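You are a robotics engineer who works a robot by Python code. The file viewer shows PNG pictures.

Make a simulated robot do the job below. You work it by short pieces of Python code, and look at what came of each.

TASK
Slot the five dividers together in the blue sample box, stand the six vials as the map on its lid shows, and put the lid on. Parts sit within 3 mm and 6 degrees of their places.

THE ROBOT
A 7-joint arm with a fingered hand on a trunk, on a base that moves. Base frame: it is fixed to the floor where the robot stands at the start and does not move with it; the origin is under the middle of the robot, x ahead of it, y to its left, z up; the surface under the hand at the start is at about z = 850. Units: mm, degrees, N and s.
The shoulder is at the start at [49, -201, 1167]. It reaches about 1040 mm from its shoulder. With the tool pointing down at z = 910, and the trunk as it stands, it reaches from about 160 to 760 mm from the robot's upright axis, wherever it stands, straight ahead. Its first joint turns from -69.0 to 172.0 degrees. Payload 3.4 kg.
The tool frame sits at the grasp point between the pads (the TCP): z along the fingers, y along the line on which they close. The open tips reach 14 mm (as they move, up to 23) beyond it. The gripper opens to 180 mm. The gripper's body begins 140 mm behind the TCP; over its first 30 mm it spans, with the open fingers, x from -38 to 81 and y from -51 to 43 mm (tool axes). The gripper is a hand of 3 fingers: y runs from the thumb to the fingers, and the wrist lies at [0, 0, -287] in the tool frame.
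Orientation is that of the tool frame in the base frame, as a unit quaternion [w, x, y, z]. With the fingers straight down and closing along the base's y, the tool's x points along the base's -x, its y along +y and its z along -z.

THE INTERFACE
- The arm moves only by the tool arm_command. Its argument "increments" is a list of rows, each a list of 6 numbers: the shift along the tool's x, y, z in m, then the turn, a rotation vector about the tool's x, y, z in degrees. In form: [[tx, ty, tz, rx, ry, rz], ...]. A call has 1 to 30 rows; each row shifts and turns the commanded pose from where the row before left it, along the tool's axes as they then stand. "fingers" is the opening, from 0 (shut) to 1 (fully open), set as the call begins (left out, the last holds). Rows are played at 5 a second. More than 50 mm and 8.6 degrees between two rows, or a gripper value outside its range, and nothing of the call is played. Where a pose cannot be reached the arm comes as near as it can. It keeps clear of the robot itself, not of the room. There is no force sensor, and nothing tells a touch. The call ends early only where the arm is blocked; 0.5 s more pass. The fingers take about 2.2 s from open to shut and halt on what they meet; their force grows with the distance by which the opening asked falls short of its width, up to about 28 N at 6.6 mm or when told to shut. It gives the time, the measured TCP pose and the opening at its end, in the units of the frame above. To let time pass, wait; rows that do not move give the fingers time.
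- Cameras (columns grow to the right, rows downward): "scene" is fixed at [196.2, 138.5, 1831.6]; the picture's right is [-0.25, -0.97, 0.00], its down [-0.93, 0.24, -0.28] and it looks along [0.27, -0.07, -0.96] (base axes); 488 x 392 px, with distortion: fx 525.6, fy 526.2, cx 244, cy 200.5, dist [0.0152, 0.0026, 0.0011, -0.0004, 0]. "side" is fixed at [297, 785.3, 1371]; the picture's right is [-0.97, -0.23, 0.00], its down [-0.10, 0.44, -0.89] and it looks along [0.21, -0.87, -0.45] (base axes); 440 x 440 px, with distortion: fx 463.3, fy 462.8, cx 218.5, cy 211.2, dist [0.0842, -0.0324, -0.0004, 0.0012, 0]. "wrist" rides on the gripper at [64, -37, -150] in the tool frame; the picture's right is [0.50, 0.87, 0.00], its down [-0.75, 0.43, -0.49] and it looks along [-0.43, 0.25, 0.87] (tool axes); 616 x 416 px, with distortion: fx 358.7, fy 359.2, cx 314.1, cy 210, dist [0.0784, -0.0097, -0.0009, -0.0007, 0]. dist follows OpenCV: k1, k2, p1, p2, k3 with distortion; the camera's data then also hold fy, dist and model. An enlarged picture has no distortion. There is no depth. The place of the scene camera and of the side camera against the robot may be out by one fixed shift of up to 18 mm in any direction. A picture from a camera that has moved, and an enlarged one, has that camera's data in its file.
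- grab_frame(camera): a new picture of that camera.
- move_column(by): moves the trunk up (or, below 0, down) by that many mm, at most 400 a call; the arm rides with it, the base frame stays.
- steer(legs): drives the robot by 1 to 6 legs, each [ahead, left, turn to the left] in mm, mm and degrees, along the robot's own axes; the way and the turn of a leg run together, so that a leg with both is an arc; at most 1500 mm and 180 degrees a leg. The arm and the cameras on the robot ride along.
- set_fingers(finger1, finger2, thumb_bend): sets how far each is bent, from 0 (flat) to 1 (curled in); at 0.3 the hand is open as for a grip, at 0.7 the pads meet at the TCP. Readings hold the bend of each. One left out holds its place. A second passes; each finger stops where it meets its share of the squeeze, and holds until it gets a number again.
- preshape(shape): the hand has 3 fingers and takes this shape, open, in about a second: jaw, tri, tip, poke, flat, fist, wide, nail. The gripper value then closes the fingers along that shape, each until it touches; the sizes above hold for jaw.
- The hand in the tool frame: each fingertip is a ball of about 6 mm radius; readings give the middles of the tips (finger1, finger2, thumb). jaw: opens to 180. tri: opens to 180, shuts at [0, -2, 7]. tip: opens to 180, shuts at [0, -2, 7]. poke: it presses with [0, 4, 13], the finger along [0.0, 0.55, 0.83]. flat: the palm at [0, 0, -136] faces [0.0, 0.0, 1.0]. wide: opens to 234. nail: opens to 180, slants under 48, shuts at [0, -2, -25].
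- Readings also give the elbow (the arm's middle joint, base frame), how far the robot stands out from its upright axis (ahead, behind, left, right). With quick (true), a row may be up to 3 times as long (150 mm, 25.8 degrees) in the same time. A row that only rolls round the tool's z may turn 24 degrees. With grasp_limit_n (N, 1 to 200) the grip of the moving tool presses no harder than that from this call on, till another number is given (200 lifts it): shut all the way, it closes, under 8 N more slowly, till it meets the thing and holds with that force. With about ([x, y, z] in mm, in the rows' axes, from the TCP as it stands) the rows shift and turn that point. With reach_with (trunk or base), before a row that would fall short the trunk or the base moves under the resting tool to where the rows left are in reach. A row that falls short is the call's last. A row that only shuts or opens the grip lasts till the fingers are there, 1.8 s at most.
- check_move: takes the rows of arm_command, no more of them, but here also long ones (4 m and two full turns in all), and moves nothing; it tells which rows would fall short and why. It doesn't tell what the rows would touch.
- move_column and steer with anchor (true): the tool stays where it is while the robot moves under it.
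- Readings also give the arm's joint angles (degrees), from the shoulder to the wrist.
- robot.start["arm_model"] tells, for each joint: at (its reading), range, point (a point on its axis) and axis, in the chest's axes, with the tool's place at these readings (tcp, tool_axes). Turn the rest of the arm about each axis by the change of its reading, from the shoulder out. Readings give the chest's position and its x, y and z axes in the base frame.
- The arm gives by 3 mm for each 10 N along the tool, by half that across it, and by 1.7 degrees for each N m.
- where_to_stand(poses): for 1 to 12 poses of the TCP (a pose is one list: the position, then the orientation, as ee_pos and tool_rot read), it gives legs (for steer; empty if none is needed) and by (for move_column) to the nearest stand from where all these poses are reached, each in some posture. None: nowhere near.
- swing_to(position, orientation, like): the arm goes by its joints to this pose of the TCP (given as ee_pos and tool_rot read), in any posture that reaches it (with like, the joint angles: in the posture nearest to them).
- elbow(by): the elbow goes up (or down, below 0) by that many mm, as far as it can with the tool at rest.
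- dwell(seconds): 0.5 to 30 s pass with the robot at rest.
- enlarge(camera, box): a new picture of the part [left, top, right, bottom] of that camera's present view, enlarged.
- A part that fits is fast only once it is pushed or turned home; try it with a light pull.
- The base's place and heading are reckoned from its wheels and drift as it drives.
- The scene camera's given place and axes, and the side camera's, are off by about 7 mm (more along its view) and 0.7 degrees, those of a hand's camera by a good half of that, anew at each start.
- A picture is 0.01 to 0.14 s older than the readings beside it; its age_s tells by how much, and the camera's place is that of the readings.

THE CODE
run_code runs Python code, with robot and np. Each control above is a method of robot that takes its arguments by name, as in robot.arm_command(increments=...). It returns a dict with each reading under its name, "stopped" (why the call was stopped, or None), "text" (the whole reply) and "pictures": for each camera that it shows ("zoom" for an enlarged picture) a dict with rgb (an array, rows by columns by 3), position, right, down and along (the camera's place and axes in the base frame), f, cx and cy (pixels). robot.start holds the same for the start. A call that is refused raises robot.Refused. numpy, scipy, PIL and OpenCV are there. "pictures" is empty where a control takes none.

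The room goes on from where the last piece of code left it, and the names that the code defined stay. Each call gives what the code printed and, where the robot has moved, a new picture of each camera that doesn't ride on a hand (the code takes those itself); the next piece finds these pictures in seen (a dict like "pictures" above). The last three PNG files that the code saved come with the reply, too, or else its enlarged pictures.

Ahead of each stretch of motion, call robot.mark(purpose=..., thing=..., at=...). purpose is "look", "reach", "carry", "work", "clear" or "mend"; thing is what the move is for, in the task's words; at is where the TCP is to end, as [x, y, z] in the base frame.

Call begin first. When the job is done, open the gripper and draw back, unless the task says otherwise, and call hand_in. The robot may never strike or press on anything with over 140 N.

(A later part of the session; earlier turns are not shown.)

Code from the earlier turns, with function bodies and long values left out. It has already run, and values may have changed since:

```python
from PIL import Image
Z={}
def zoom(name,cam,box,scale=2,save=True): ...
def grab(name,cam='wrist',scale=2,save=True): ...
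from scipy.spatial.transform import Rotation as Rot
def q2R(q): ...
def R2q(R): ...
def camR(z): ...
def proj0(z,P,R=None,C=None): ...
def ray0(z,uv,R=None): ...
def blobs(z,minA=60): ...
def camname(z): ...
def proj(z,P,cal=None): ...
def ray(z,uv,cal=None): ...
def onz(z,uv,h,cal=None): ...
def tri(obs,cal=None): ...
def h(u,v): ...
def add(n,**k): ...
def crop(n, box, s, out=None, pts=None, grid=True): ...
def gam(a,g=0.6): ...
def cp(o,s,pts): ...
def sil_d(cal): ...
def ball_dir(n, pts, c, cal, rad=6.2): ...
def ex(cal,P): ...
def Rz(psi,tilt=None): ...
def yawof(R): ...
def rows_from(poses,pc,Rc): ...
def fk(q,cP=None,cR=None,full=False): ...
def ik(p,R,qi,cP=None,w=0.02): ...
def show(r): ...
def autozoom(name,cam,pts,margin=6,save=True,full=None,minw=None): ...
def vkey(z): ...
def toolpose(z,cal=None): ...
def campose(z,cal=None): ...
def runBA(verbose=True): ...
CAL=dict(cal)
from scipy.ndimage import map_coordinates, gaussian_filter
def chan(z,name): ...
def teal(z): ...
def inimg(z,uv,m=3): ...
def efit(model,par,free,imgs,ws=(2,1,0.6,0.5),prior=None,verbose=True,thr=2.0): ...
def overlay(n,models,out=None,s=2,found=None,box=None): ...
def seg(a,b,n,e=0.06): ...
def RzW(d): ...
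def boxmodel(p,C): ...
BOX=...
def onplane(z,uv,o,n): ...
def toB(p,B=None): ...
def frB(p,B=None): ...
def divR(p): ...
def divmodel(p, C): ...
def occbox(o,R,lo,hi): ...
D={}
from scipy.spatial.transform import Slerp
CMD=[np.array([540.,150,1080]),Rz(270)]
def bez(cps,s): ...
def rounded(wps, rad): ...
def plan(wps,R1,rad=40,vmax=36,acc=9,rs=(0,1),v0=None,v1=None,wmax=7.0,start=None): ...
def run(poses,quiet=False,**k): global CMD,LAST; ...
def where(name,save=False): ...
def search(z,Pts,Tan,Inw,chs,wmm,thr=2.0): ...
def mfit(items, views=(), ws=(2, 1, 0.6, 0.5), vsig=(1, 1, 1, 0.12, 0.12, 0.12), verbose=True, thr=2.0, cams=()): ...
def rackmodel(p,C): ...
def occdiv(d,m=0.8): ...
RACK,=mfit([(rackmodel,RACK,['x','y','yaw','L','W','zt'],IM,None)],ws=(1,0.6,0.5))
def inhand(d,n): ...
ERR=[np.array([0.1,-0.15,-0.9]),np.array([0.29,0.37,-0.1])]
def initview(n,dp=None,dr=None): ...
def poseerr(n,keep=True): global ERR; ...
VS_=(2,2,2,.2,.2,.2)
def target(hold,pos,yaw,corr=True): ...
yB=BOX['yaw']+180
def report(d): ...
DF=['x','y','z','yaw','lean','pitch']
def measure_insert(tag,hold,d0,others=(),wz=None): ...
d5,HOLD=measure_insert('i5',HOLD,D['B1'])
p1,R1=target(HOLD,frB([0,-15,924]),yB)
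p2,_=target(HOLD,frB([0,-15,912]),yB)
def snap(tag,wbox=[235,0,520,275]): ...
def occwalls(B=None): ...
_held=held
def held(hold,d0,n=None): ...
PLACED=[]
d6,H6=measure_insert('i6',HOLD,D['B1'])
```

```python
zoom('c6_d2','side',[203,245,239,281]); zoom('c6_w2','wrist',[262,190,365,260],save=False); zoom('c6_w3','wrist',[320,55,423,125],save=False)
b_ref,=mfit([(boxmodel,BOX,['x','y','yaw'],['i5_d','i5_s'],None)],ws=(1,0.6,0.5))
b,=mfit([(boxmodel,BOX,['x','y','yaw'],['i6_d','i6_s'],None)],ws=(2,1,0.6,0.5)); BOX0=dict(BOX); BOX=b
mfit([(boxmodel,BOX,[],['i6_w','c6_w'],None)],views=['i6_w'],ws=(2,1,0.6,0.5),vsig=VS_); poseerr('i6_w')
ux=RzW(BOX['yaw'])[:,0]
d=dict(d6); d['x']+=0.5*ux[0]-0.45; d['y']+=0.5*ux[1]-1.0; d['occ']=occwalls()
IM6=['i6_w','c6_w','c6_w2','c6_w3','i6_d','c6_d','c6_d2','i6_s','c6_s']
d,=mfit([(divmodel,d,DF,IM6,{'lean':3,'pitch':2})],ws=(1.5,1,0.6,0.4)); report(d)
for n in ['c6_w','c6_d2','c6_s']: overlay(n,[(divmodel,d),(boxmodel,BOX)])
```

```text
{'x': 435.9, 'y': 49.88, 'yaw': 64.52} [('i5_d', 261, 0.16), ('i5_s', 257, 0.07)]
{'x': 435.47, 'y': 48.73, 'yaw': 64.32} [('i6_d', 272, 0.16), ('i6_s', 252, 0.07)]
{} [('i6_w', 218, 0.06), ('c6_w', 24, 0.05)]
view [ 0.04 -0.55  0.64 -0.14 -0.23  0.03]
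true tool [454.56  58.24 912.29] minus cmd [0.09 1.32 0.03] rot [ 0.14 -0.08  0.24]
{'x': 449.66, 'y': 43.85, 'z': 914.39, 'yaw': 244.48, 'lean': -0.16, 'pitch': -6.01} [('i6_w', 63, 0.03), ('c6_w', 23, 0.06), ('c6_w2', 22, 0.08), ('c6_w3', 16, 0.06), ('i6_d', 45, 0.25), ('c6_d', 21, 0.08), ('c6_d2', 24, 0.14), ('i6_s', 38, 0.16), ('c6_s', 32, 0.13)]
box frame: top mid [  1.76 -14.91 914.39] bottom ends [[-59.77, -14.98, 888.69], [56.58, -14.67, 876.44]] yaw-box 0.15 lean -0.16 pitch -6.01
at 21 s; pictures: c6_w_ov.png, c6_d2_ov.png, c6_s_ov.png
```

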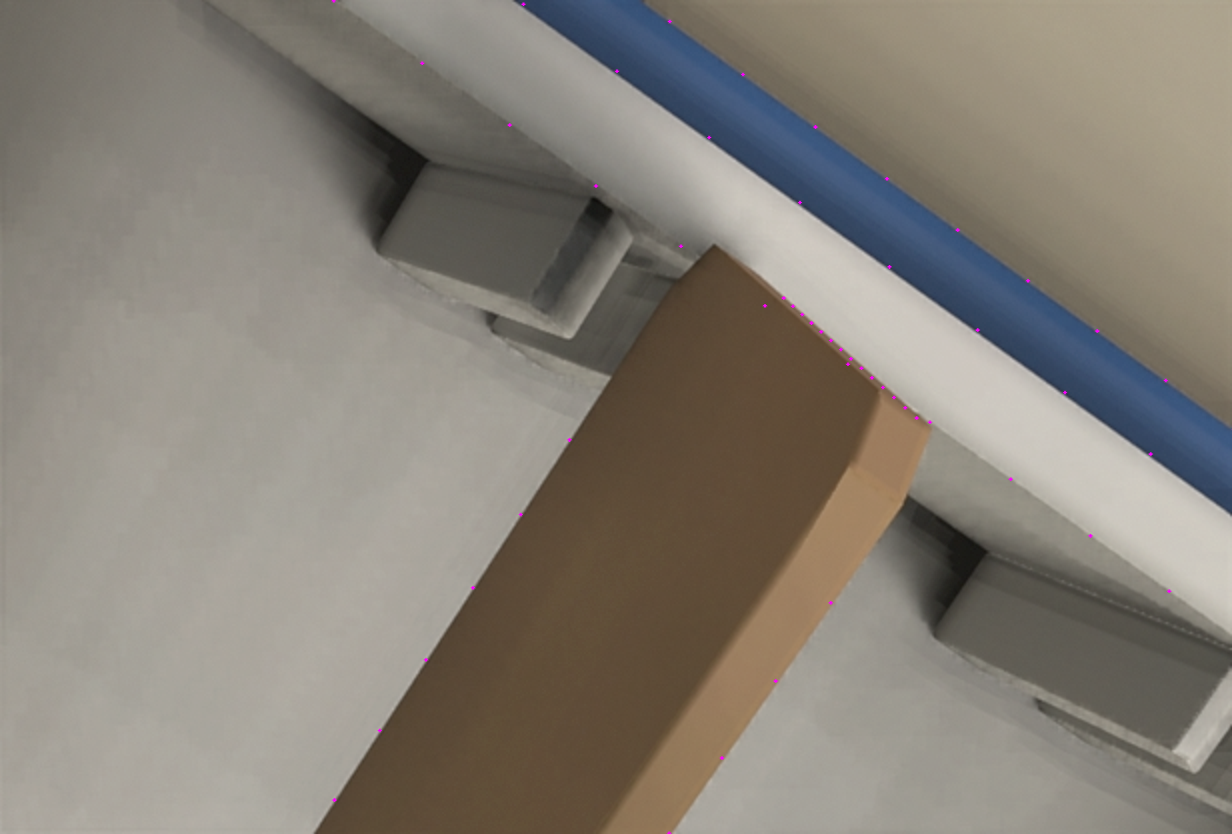

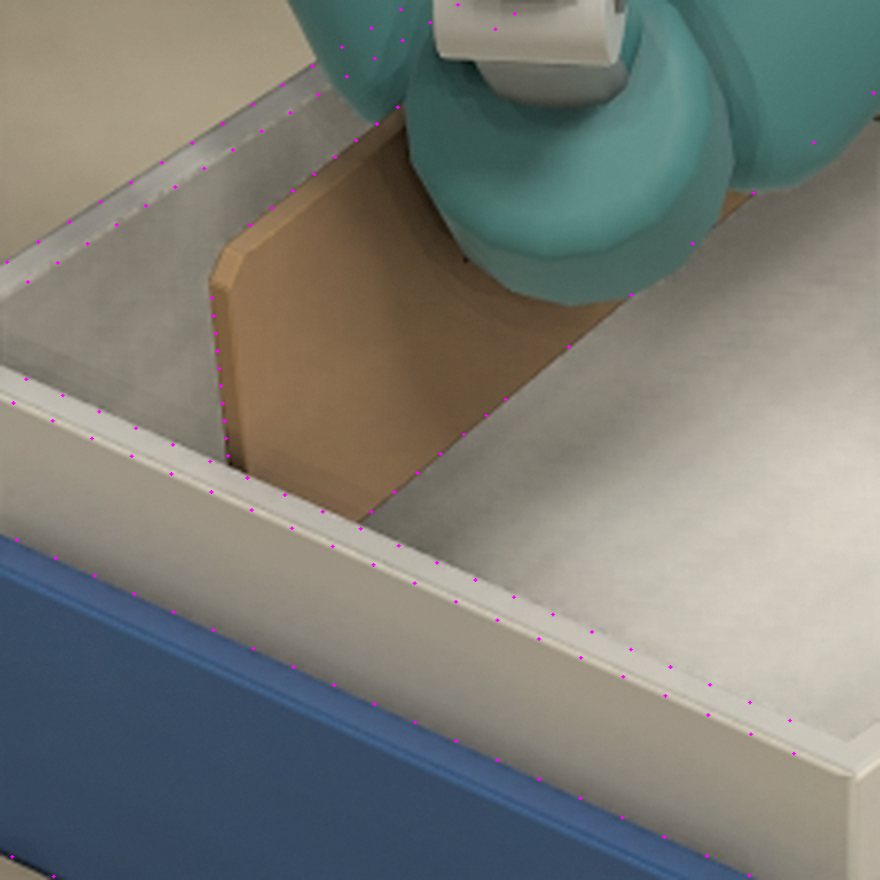

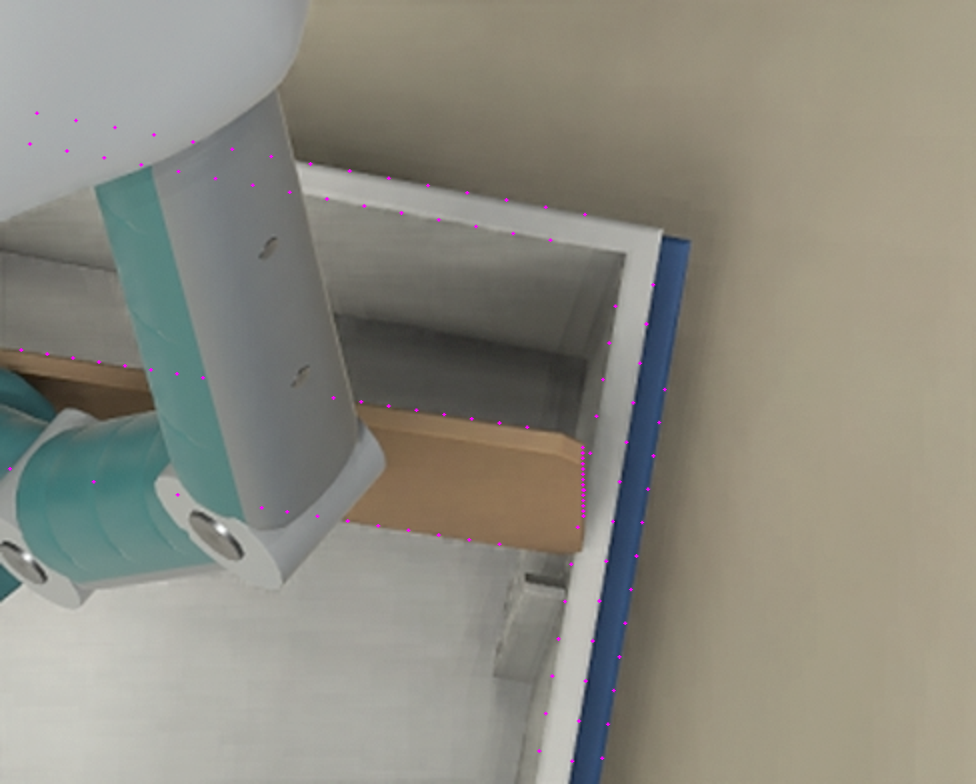

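```python
HOLD=inhand(d,'i6_w'); ux,uy=RzW(BOX['yaw'])[:,0],RzW(BOX['yaw'])[:,1]
piv=frB([57.95,-15,889.4]); sh=1.4*ux
Rcorr=RzW(BOX['yaw']+180)@divR(d).T; rv=Rot.from_matrix(Rcorr).as_rotvec(); print(np.degrees(rv))
ps=[(CMD[0]+sh,CMD[1])]
for s,dz in [(0.1,0),(0.35,0),(0.65,0),(0.9,0.5),(1,2),(1,4)]:
    Q=Rot.from_rotvec(rv*s).as_matrix(); ps.append((piv+Q@(CMD[0]-piv)+sh-[0,0,dz]-0.3*ux*(dz/4),Q@CMD[1]))
robot.mark(purpose='mend',thing='brown divider',at=[float(x) for x in ps[-1][0]])
run(ps); snap('i7')
def refit_box(tag):
    global BOX
    BOX,=mfit([(boxmodel,BOX,['x','y','yaw'],[tag+'_d',tag+'_s'],None)],ws=(3,2,1,0.6,0.5))
def measure_insert(tag,hold,d0,wz=None,ov=True):
    refit_box(tag)
    w=[tag+'_w']+(wz or []); initview(w[0])
    mfit([(boxmodel,BOX,[],w,None)],views=[w[0]],ws=(3,2,1,0.6,0.5),vsig=VS_); poseerr(w[0])
    d=held(hold,d0,w[0]); print('predicted'); report(d)
    ims=w+[tag+'_d',tag+'_s']
    d,=mfit([(divmodel,d,DF,ims,{'lean':3,'pitch':2})],ws=(2.5,1.5,1.5,1,0.6,0.5)); report(d)
    hold=inhand(d,w[0])
    if ov:
        for n in [w[0],tag+'_d']: overlay(n,[(divmodel,d),(boxmodel,BOX)])
    return d,hold
d7,H7=measure_insert('i7',HOLD,D['B1'])
```

```text
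in hand: top middle [15.09 -1.67 -2.17] turn about tool xyz [1.14 6.13 0.29]
[ 5.35055234 -2.73975146 -0.14555422]
7 rows; cmd [453.87  56.04 903.7 ] 244.32 {'stopped': None, 'time': 22.5, 'ee_pos': [453.7, 54.0, 904.8], 'tool_rot': [0.037, -0.533, 0.845, 0.036], 'grip_width': 2.6, 'bend': [0.7, 0.7, 0.69], 'fingertips': [[4.1, 2.9, 6.5], [-4.1, 3.3, 7.1], [0.1, -6.0, 5.7]], 'joint angles': [122.6, 37.8, -119.4, 112.8, -73.5, 65.7, 92.1]}
{'x': 435.4, 'y': 48.45, 'yaw': 64.43} [('i7_d', 284, 0.18), ('i7_s', 263, 0.07)]
{} [('i7_w', 214, 0.07)]
view [-0.43 -0.22 -1.75 -0.07 -0.26  0.18]
true tool [453.61  55.77 903.99] minus cmd [-0.26 -0.27  0.29] rot [-0.15 -0.02  0.13]
predicted
box frame: top mid [-7.7000e-01 -1.4990e+01  9.0458e+02] bottom ends [[-59.44, -14.8, 872.88], [57.56, -15.23, 872.29]] yaw-box -0.21 lean 0.05 pitch -0.29
{'x': 448.43, 'y': 40.69, 'z': 903.66, 'yaw': 244.35, 'lean': 0.09, 'pitch': 3.55} [('i7_w', 62, 0.05), ('i7_d', 40, 0.14), ('i7_s', 30, 0.15)]
box frame: top mid [ -1.39 -15.1  903.66] bottom ends [[-57.79, -15.07, 868.1], [58.98, -15.24, 875.34]] yaw-box -0.08 lean 0.09 pitch 3.55
in hand: top middle [15.8  -1.8  -1.31] turn about tool xyz [1.18 2.29 0.13]
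at 22 s; pictures: scene, side, i7_w_ov.png, i7_d_ov.png
```

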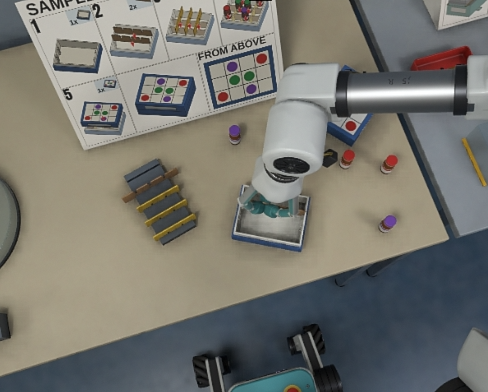

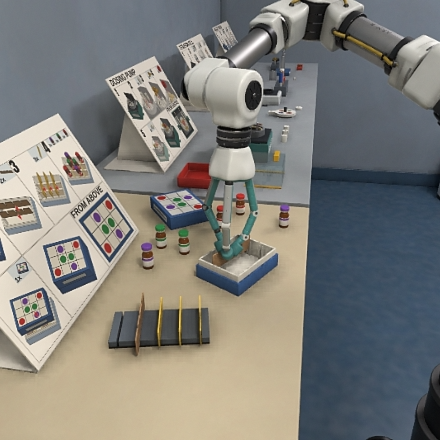

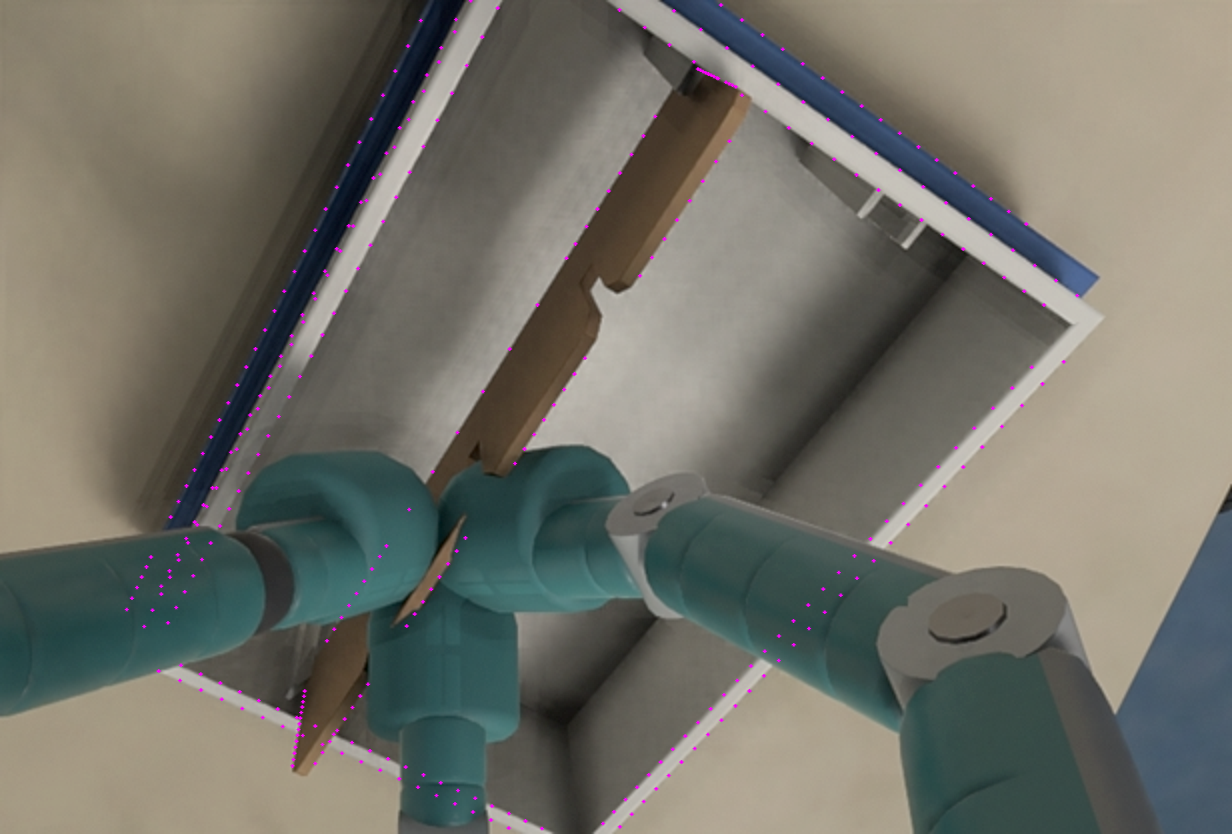

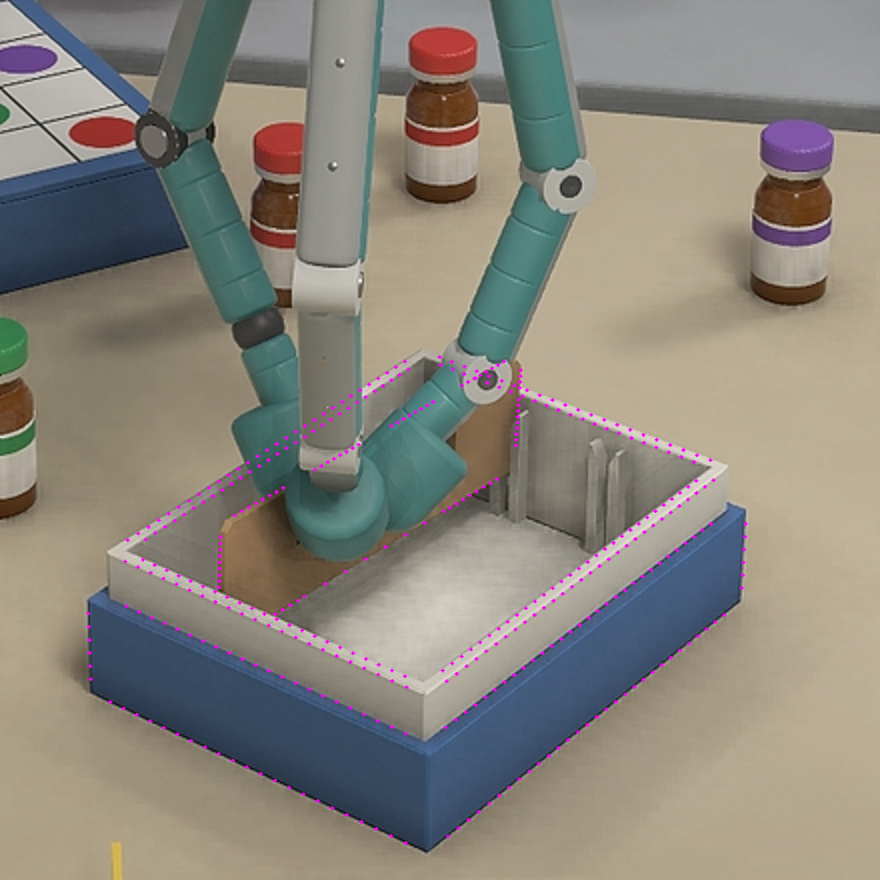

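```python
def mixhold(a,b,s):
    return (a[0]*(1-s)+b[0]*s, a[1]@Rot.from_rotvec(Rot.from_matrix(a[1].T@b[1]).as_rotvec()*s).as_matrix())
H5=(np.array([15.85,-1.9,-1.0]),Rot.from_rotvec(np.radians([1.1,0,0])).as_matrix()@np.diag([1,-1,-1.]))
HOLD=mixhold(H5,H7,0.25); yB=BOX['yaw']+180
pa,Ra=target(HOLD,frB([0,-15,901]),yB); pb,_=target(HOLD,frB([0,-15,885.0]),yB); print(CMD[0],pa,pb)
sl=Slerp([0,1],Rot.from_matrix([CMD[1],Ra]))
ps=[(CMD[0]+(pa-CMD[0])*s,sl(s).as_matrix()) for s in(0.3,0.7,1)]+[(pa+(pb-pa)*s,Ra) for s in(0.2,0.45,0.7,0.9,1)]
robot.mark(purpose='carry',thing='brown divider',at=[float(x) for x in pb])
run(ps); snap('i8'); d8,H8=measure_insert('i8',HOLD,D['B1'])
```

```text
[453.87065475  56.03806215 903.69801806] [454.31056321  57.36548469 899.82512785] [454.31056321  57.36548469 883.82512785]
8 rows; cmd [454.31  57.37 883.83] 244.32 {'stopped': None, 'time': 24.3, 'ee_pos': [453.6, 57.4, 885.9], 'tool_rot': [0.001, -0.533, 0.846, 0.011], 'grip_width': 2.6, 'bend': [0.7, 0.7, 0.69], 'fingertips': [[4.1, 2.9, 6.5], [-4.1, 3.3, 7.1], [0.1, -6.0, 5.7]], 'joint angles': [121.0, 32.9, -120.5, 109.6, -73.4, 68.0, 93.3]}
{'x': 435.5, 'y': 49.25, 'yaw': 64.6} [('i8_d', 293, 0.17), ('i8_s', 249, 0.06)]
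{} [('i8_w', 181, 0.06)]
view [ 0.75 -0.77 -0.13 -0.14 -0.24  0.07]
true tool [454.22  57.86 884.99] minus cmd [-0.09  0.5   1.16] rot [-0.12 -0.29  0.11]
predicted
box frame: top mid [-4.0000e-02 -1.5070e+01  8.8584e+02] bottom ends [[-58.46, -15.0, 853.69], [58.54, -15.39, 853.99]] yaw-box -0.19 lean 0.23 pitch 0.14
{'x': 448.85, 'y': 42.69, 'z': 885.67, 'yaw': 244.39, 'lean': 0.37, 'pitch': 0.14} [('i8_w', 54, 0.05), ('i8_d', 14, 0.13), ('i8_s', 30, 0.17)]
box frame: top mid [-2.0000e-01 -1.4880e+01  8.8567e+02] bottom ends [[-58.62, -14.87, 853.53], [58.38, -15.29, 853.81]] yaw-box -0.21 lean 0.37 pitch 0.14
in hand: top middle [16.   -1.69 -0.91] turn about tool xyz [1.26 0.58 0.05]
at 24 s; pictures: scene, side, i8_w_ov.png, i8_d_ov.png
```

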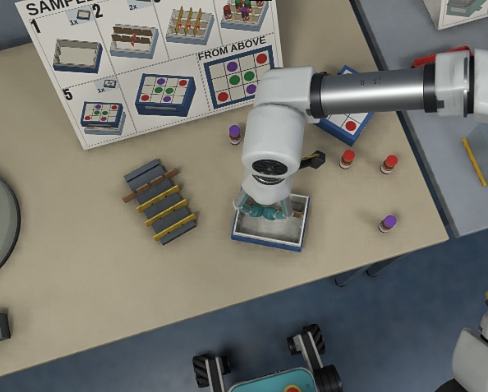

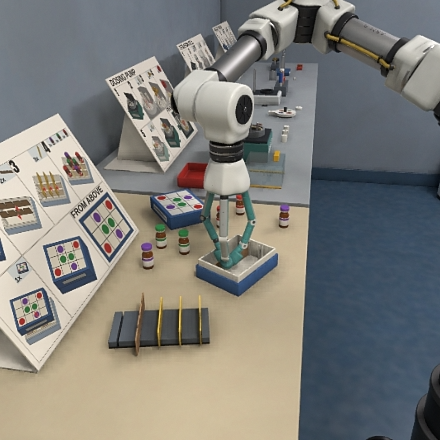

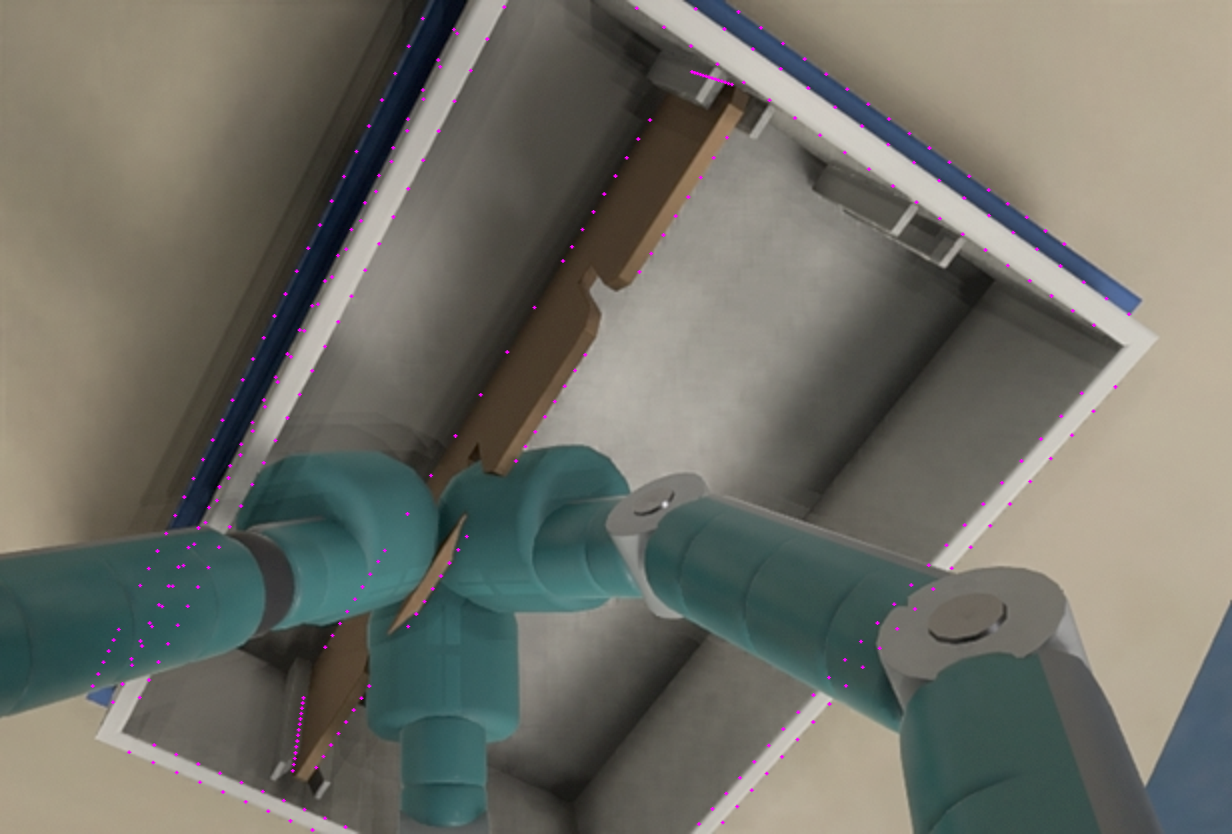

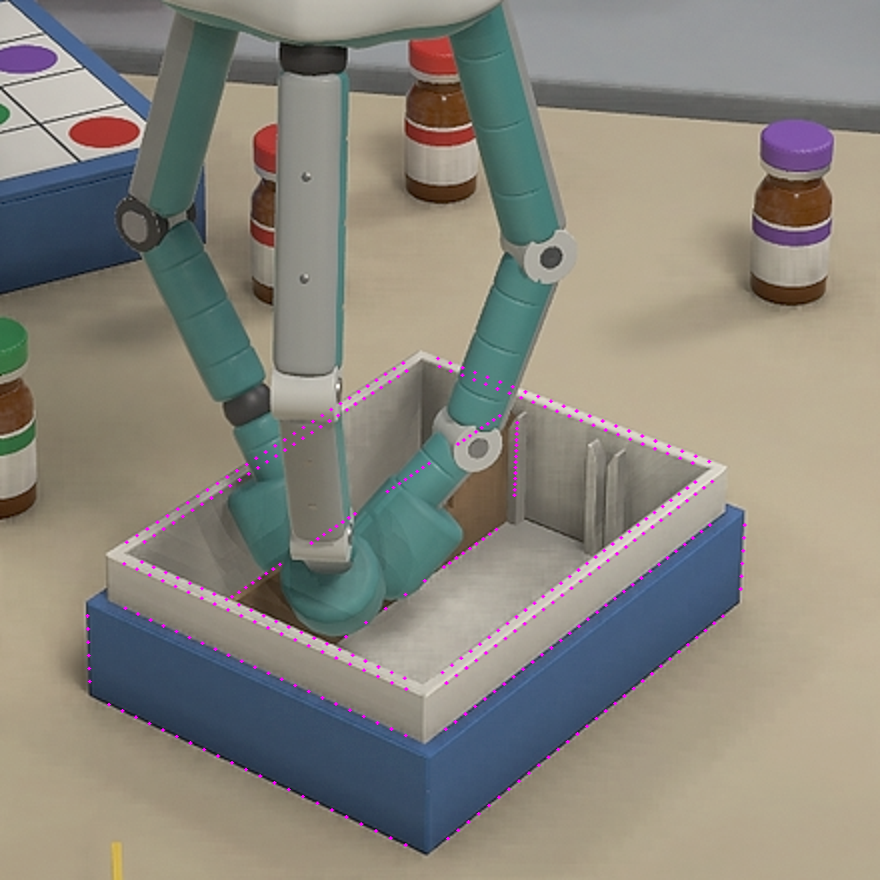

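```python
def timed(wps,R1,rad,vmax=32,acc=7,slow=(0,0),vslow=(8,7),rs=(25,-25),start=None):
    # speed profile with slow stretches at both ends (mm per row)
    p0_,R0_=start or CMD
    c=rounded([p0_]+list(wps),rad); d=np.r_[0,np.cumsum(np.linalg.norm(np.diff(c,axis=0),axis=1))]; L=d[-1]
    rv=Rot.from_matrix(R0_.T@R1).as_rotvec(); ang=np.degrees(np.linalg.norm(rv))
    a,b=rs[0],L+rs[1]
    s=np.linspace(0,L,2001); u=np.clip((s-a)/max(b-a,1e-6),0,1); u=0.6*u+0.4*u*u*(3-2*u)
    v=np.full_like(s,vmax); v=np.minimum(v,7.8/np.maximum(np.gradient(u,s)*ang,1e-6))
    v[s<slow[0]]=np.minimum(v[s<slow[0]],vslow[0]); v[s>L-slow[1]]=np.minimum(v[s>L-slow[1]],vslow[1]); v[0]=v[-1]=1.5; ds=s[1]
    for i in range(1,len(s)): v[i]=min(v[i],np.sqrt(v[i-1]**2+2*acc*ds))
    for i in range(len(s)-2,-1,-1): v[i]=min(v[i],np.sqrt(v[i+1]**2+2*acc*ds))
    t=np.r_[0,np.cumsum(ds/((v[1:]+v[:-1])/2))]; N=int(np.ceil(t[-1])); assert N<=30,N
    ss=np.interp(t[-1]*(np.arange(N)+1)/N,t,s); pos=np.c_[[np.interp(ss,d,c[:,i]) for i in range(3)]].T
    return [(p,R0_@Rot.from_rotvec(rv*x).as_matrix()) for p,x in zip(pos,np.interp(ss,s,u))]
def transfer(p1,R1,zt,up=25,dn=25,slow=(12,22),**k):
    c=CMD[0]; dist=np.linalg.norm(p1[:2]-c[:2])
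    return timed([[c[0],c[1],zt],[p1[0],p1[1],zt],p1],R1,[(max(zt-c[2]-up,1),min(70,dist/2)),(min(70,dist/2),max(zt-p1[2]-dn,1))],slow=slow,rs=k.pop('rs',(up,-dn)),**k)
def chk(ps):
    t=robot.check_move(increments=rows_from(ps,*CMD))['text']; assert t.startswith('every row'),t
def L3(p): return [round(float(x),1) for x in p]
d8['occ']=occwalls(); PLACED=[d8]
robot.mark(purpose='clear',thing='brown divider',at=L3(CMD[0]+[0,0,30]))
run([(CMD[0]+[0,0,0.5],CMD[1])],fingers=16/180)
d=D['B2']; Rg=Rz(286.6); g=np.array([d['x'],d['y'],886.5])+Rg@np.array([-15,2.6,0])
ps=transfer(g,Rg,940,up=24,dn=28); chk(ps)
robot.mark(purpose='reach',thing='second brown divider',at=L3(g))
run(ps)
def gsnap(tag):
    zoom(tag+'_d','side',[100,265,220,385],save=False); zoom(tag+'_s','scene',[105,148,215,250],save=False); zoom(tag+'_w','wrist',[240,0,480,260],save=False); zoom(tag+'_w2','wrist',[360,90,600,300],save=False)
gsnap('g9'); W=['g9_w','g9_w2']; initview('g9_w',[0,0.3,-0.9],[0.27,0.4,-0.1])
mfit([(rackmodel,RACK,[],W,None)]+[(divmodel,D[k],[],W,None) for k in ['B2','Y1','Y2','Y3']],views=['g9_w'],ws=(2.5,1.5,1,0.6,0.5),vsig=VS_); poseerr('g9_w'); inhand(D['B2'],'g9_w')
overlay('g9_w',[(divmodel,D[k]) for k in ['B2','Y1']])
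zoom('b9_s','scene',[220,172,320,262]); zoom('b9_d','side',[190,218,285,313],save=False)
```

```text
1 rows; cmd [454.31  57.37 884.33] 244.32 {'stopped': None, 'time': 25.4, 'ee_pos': [452.9, 56.0, 883.4], 'tool_rot': [0.0, -0.533, 0.846, 0.012], 'grip_width': 16.8, 'bend': [0.66, 0.66, 0.66], 'fingertips': [[13.0, 6.4, 6.9], [-12.8, 7.7, 6.5], [0.3, -14.3, 6.8]], 'joint angles': [120.8, 32.9, -120.6, 109.7, -73.6, 67.9, 93.4]}
17 rows; cmd [547.77 268.07 886.5 ] 286.6 {'stopped': None, 'time': 29.3, 'ee_pos': [548.0, 267.0, 886.9], 'tool_rot': [-0.001, 0.802, -0.597, -0.002], 'grip_width': 16.8, 'bend': [0.66, 0.66, 0.66], 'fingertips': [[13.0, 6.4, 6.9], [-12.8, 7.7, 6.5], [0.3, -14.3, 6.8]], 'joint angles': [109.6, 1.0, -111.6, 70.3, -68.8, 75.4, 47.1]}
{} [('g9_w', 31, 0.08), ('g9_w2', 9, 0.22)]
{} [('g9_w', 45, 0.05), ('g9_w2', 14, 0.05)]
{} [('g9_w', 34, 0.04), ('g9_w2', 35, 0.03)]
{} [('g9_w', 27, 0.04), ('g9_w2', 34, 0.04)]
{} [('g9_w', 6, 0.01), ('g9_w2', 25, 0.05)]
view [-0.97 -0.08 -0.39 -0.05  0.14 -0.08]
true tool [547.47 268.01 885.66] minus cmd [-0.3  -0.06 -0.84] rot [0.31 0.17 0.16]
in hand: top middle [15.04 -2.86  0.37] turn about tool xyz [-0.03  0.35  0.21]
at 29 s; pictures: scene, side, g9_w_ov.png, b9_s.png
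```

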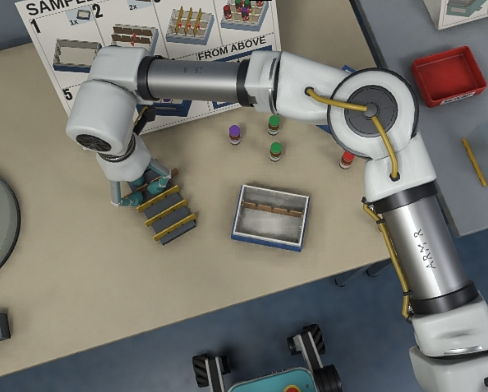

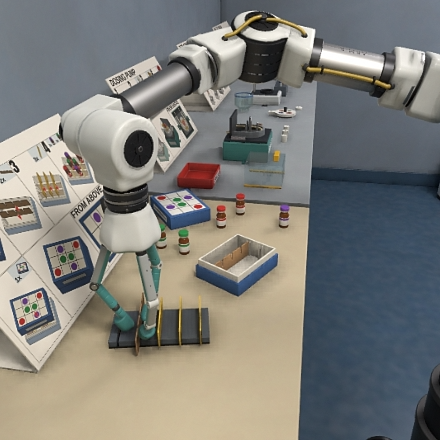

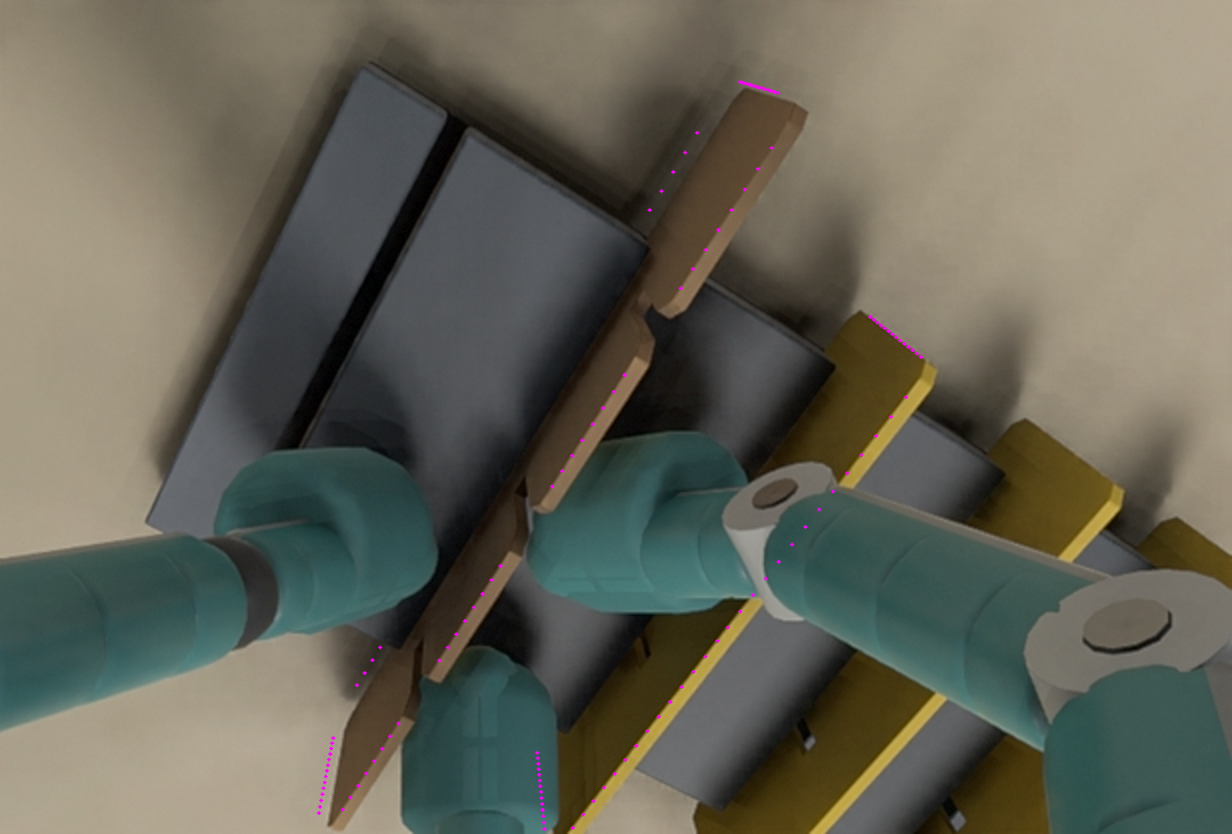

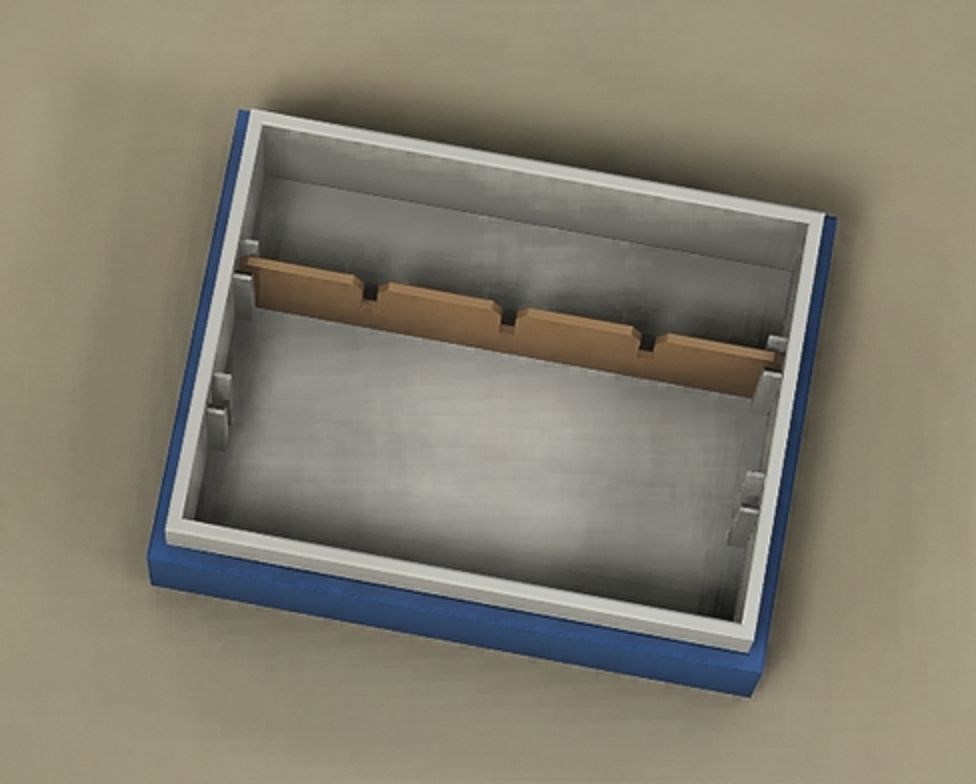

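```python
def score(items,shifts):
    # edge strength of the models when shifted by each of the shifts (world mm)
    tot=np.zeros(len(shifts))
    for model,par,ims in items:
        for n in ims:
            z=Z[n]; C=campose(z)[1]; Pts,Tan,Inw,chs,vis=model(par,C)
            if not vis.any(): continue
            Pts,Tan,Inw=Pts[vis],Tan[vis],Inw[vis]; chs=np.array(chs)[vis]
            uv=proj(z,Pts); t=proj(z,Pts+0.1*Tan)-uv; t/=np.linalg.norm(t,axis=1)[:,None]+1e-9; nn=np.c_[-t[:,1],t[:,0]]
            nn*=np.sign(((proj(z,Pts+0.1*Inw)-uv)*nn).sum(1))[:,None]; tm=teal(z)
            J=np.stack([proj(z,Pts+e)-uv for e in np.eye(3)],2)
            q=uv[None]+np.einsum('pij,sj->spi',J,shifts)
            for c in set(chs):
                I=chs==c; im=chan(z,c.lstrip('-')); a=q[:,I]+2*nn[I]; b=q[:,I]-2*nn[I]
                g=(map_coordinates(im,[a[...,1],a[...,0]],order=1,mode='nearest')-map_coordinates(im,[b[...,1],b[...,0]],order=1,mode='nearest'))*(-1 if c[0]=='-' else 1)
                g=g*(map_coordinates(tm.astype(float),[q[:,I,1],q[:,I,0]],order=0,cval=1)<0.5)
                tot+=np.tanh(g/15).sum(1)
    return tot
def grid(r,st,rz=0):
    a=np.arange(-r,r+.01,st); b=np.arange(-rz,rz+.01,st) if rz else [0]
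    return np.array([[x,y,w] for x in a for y in a for w in b])
def coarseview(n,items,r=3.5):
    G=grid(r,0.35); s=G[score(items,G).argmax()]; CAL[vkey(Z[n])][:3]-=s; return s
def coarseobj(model,par,ims,r=2.5,rz=1.5):
    G=grid(r,0.5,rz); s=G[score([(model,par,ims)],G).argmax()]; p=dict(par); p['x']+=s[0]; p['y']+=s[1]
    if rz: p['z']+=s[2]
    return p
def measure_grasp(tag,k,rest,ov=True):
    W=[tag+'_w',tag+'_w2']; initview(W[0],[0,0,-0.9],[0.27,0.3,0])
    coarseview(W[0],[(rackmodel,RACK,W)]+[(divmodel,D[j],W) for j in rest])
    mfit([(rackmodel,RACK,[],W,None)]+[(divmodel,D[j],[],W,None) for j in rest],views=[W[0]],ws=(1,0.6,0.5),vsig=VS_,verbose=False); poseerr(W[0])
    ims=[tag+'_w',tag+'_d',tag+'_s']; d=coarseobj(divmodel,D[k],ims)
    d,=mfit([(divmodel,d,DF,ims,{'lean':3,'pitch':2})],ws=(1.5,1,0.6,0.5))
    if ov: overlay(W[0],[(divmodel,d),(rackmodel,RACK)]+[(divmodel,D[j]) for j in rest])
    return inhand(d,W[0])
def measure_insert(tag,hold,d0,wz=None,ov=True):
    refit_box(tag)
    w=[tag+'_w']+(wz or []); initview(w[0]); coarseview(w[0],[(boxmodel,BOX,w)])
    mfit([(boxmodel,BOX,[],w,None)],views=[w[0]],ws=(1.5,1,0.6,0.5),vsig=VS_); poseerr(w[0])
    d=held(hold,d0,w[0]); print('predicted'); report(d)
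    ims=w+[tag+'_d',tag+'_s']; d=coarseobj(divmodel,d,ims,1.5,1.5)
    d,=mfit([(divmodel,d,DF,ims,{'lean':3,'pitch':2})],ws=(2,1.5,1,0.6,0.5)); report(d)
    hold=inhand(d,w[0])
    if ov:
        for n in [w[0],tag+'_d']: overlay(n,[(divmodel,d),(boxmodel,BOX)])
    return d,hold
RACK['occ']=[occdiv(D[k]) for k in ['B2','Y1','Y2','Y3']]
run([(CMD[0],CMD[1])],fingers=0,grasp_limit_n=12)
gsnap('g10'); HOLD=measure_grasp('g10','B2',['Y1','Y2','Y3'])
```

```text
1 rows; cmd [547.77 268.07 886.5 ] 286.6 {'stopped': None, 'time': 30.6, 'ee_pos': [548.0, 266.7, 886.9], 'tool_rot': [-0.001, 0.802, -0.597, -0.002], 'grip_width': 1.9, 'bend': [0.7, 0.7, 0.71], 'fingertips': [[3.2, 4.6, 6.7], [-3.6, 4.1, 6.6], [-0.1, -5.5, 6.8]], 'joint angles': [109.6, 1.1, -111.6, 70.3, -68.8, 75.4, 47.1]}
true tool [547.47 267.8  885.51] minus cmd [-0.3  -0.27 -0.99] rot [0.25 0.18 0.14]
{'x': 555.11, 'y': 255.42, 'z': 886.36, 'yaw': 287.15, 'lean': -2.16, 'pitch': 0.58} [('g10_w', 36, 0.06), ('g10_d', 57, 0.09), ('g10_s', 36, 0.19)]
in hand: top middle [14.05 -3.75 -0.94] turn about tool xyz [-2.06 -0.28 -0.42]
at 31 s; pictures: scene, side, g10_w_ov.png
```

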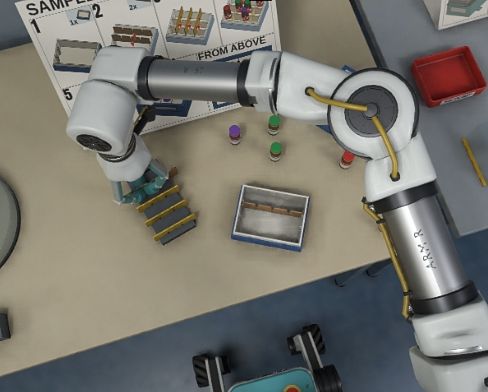

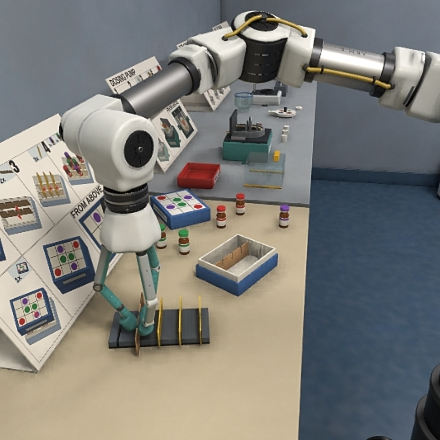

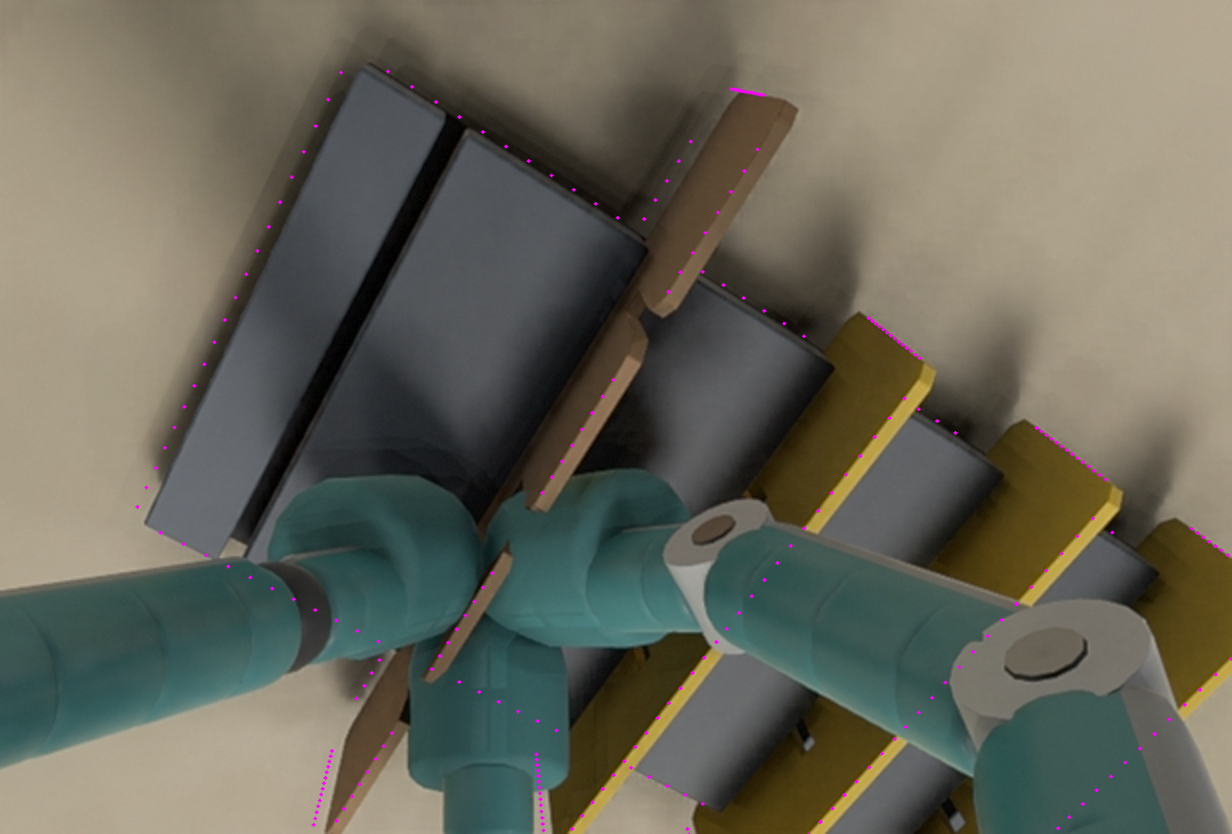

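```python
import inspect
SC={'yel':90,'brown':40,'L':30,'blue':50,'r':40,'g':40,'p':40,'warm':30}
def score(items,shifts):
    tot=np.zeros(len(shifts))
    for model,par,ims in items:
        for n in ims:
            z=Z[n]; C=campose(z)[1]; Pts,Tan,Inw,chs,vis=model(par,C)
            if not vis.any(): continue
            Pts,Tan,Inw=Pts[vis],Tan[vis],Inw[vis]; chs=np.array(chs)[vis]
            uv=proj(z,Pts); k=inimg(z,uv,0)
            if not k.any(): continue
            Pts,Tan,Inw,chs,uv=Pts[k],Tan[k],Inw[k],chs[k],uv[k]
            t=proj(z,Pts+0.1*Tan)-uv; t/=np.linalg.norm(t,axis=1)[:,None]+1e-9; nn=np.c_[-t[:,1],t[:,0]]
            nn*=np.sign(((proj(z,Pts+0.1*Inw)-uv)*nn).sum(1))[:,None]; tm=teal(z).astype(float)
            J=np.stack([proj(z,Pts+e)-uv for e in np.eye(3)],2)
            q=uv[None]+np.einsum('pij,sj->spi',J,shifts)
            for c in set(chs):
                I=chs==c; im=chan(z,c.lstrip('-')); a=q[:,I]+2.5*nn[I]; b=q[:,I]-2.5*nn[I]
                g=(map_coordinates(im,[a[...,1],a[...,0]],order=1,mode='nearest')-map_coordinates(im,[b[...,1],b[...,0]],order=1,mode='nearest'))*(-1 if c[0]=='-' else 1)
                g=g*(map_coordinates(tm,[q[:,I,1],q[:,I,0]],order=0,cval=1)<0.5)
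                tot+=np.tanh(g/SC[c.lstrip('-')]).sum(1)
    return tot
HOLD=measure_grasp('g10','B2',['Y1','Y2','Y3'])
z=Z['g10_w']; Image.fromarray(np.clip(np.hstack([chan(z,'yel')*2+30,chan(z,'brown')*3+30]),0,255).astype(np.uint8)).save('ch.png'); Image.fromarray(teal(z).astype(np.uint8)*255).save('teal.png')
```

```text
true tool [549.29 268.2  885.17] minus cmd [ 1.52  0.13 -1.33] rot [0.34 0.31 0.14]
{'x': 555.37, 'y': 254.68, 'z': 886.19, 'yaw': 287.1, 'lean': -2.09, 'pitch': 0.48} [('g10_w', 58, 0.04), ('g10_d', 57, 0.09), ('g10_s', 36, 0.05)]
in hand: top middle [14.69 -1.93 -1.14] turn about tool xyz [-1.9  -0.05 -0.36]
at 31 s; pictures: g10_w_ov.png, ch.png, teal.png
```

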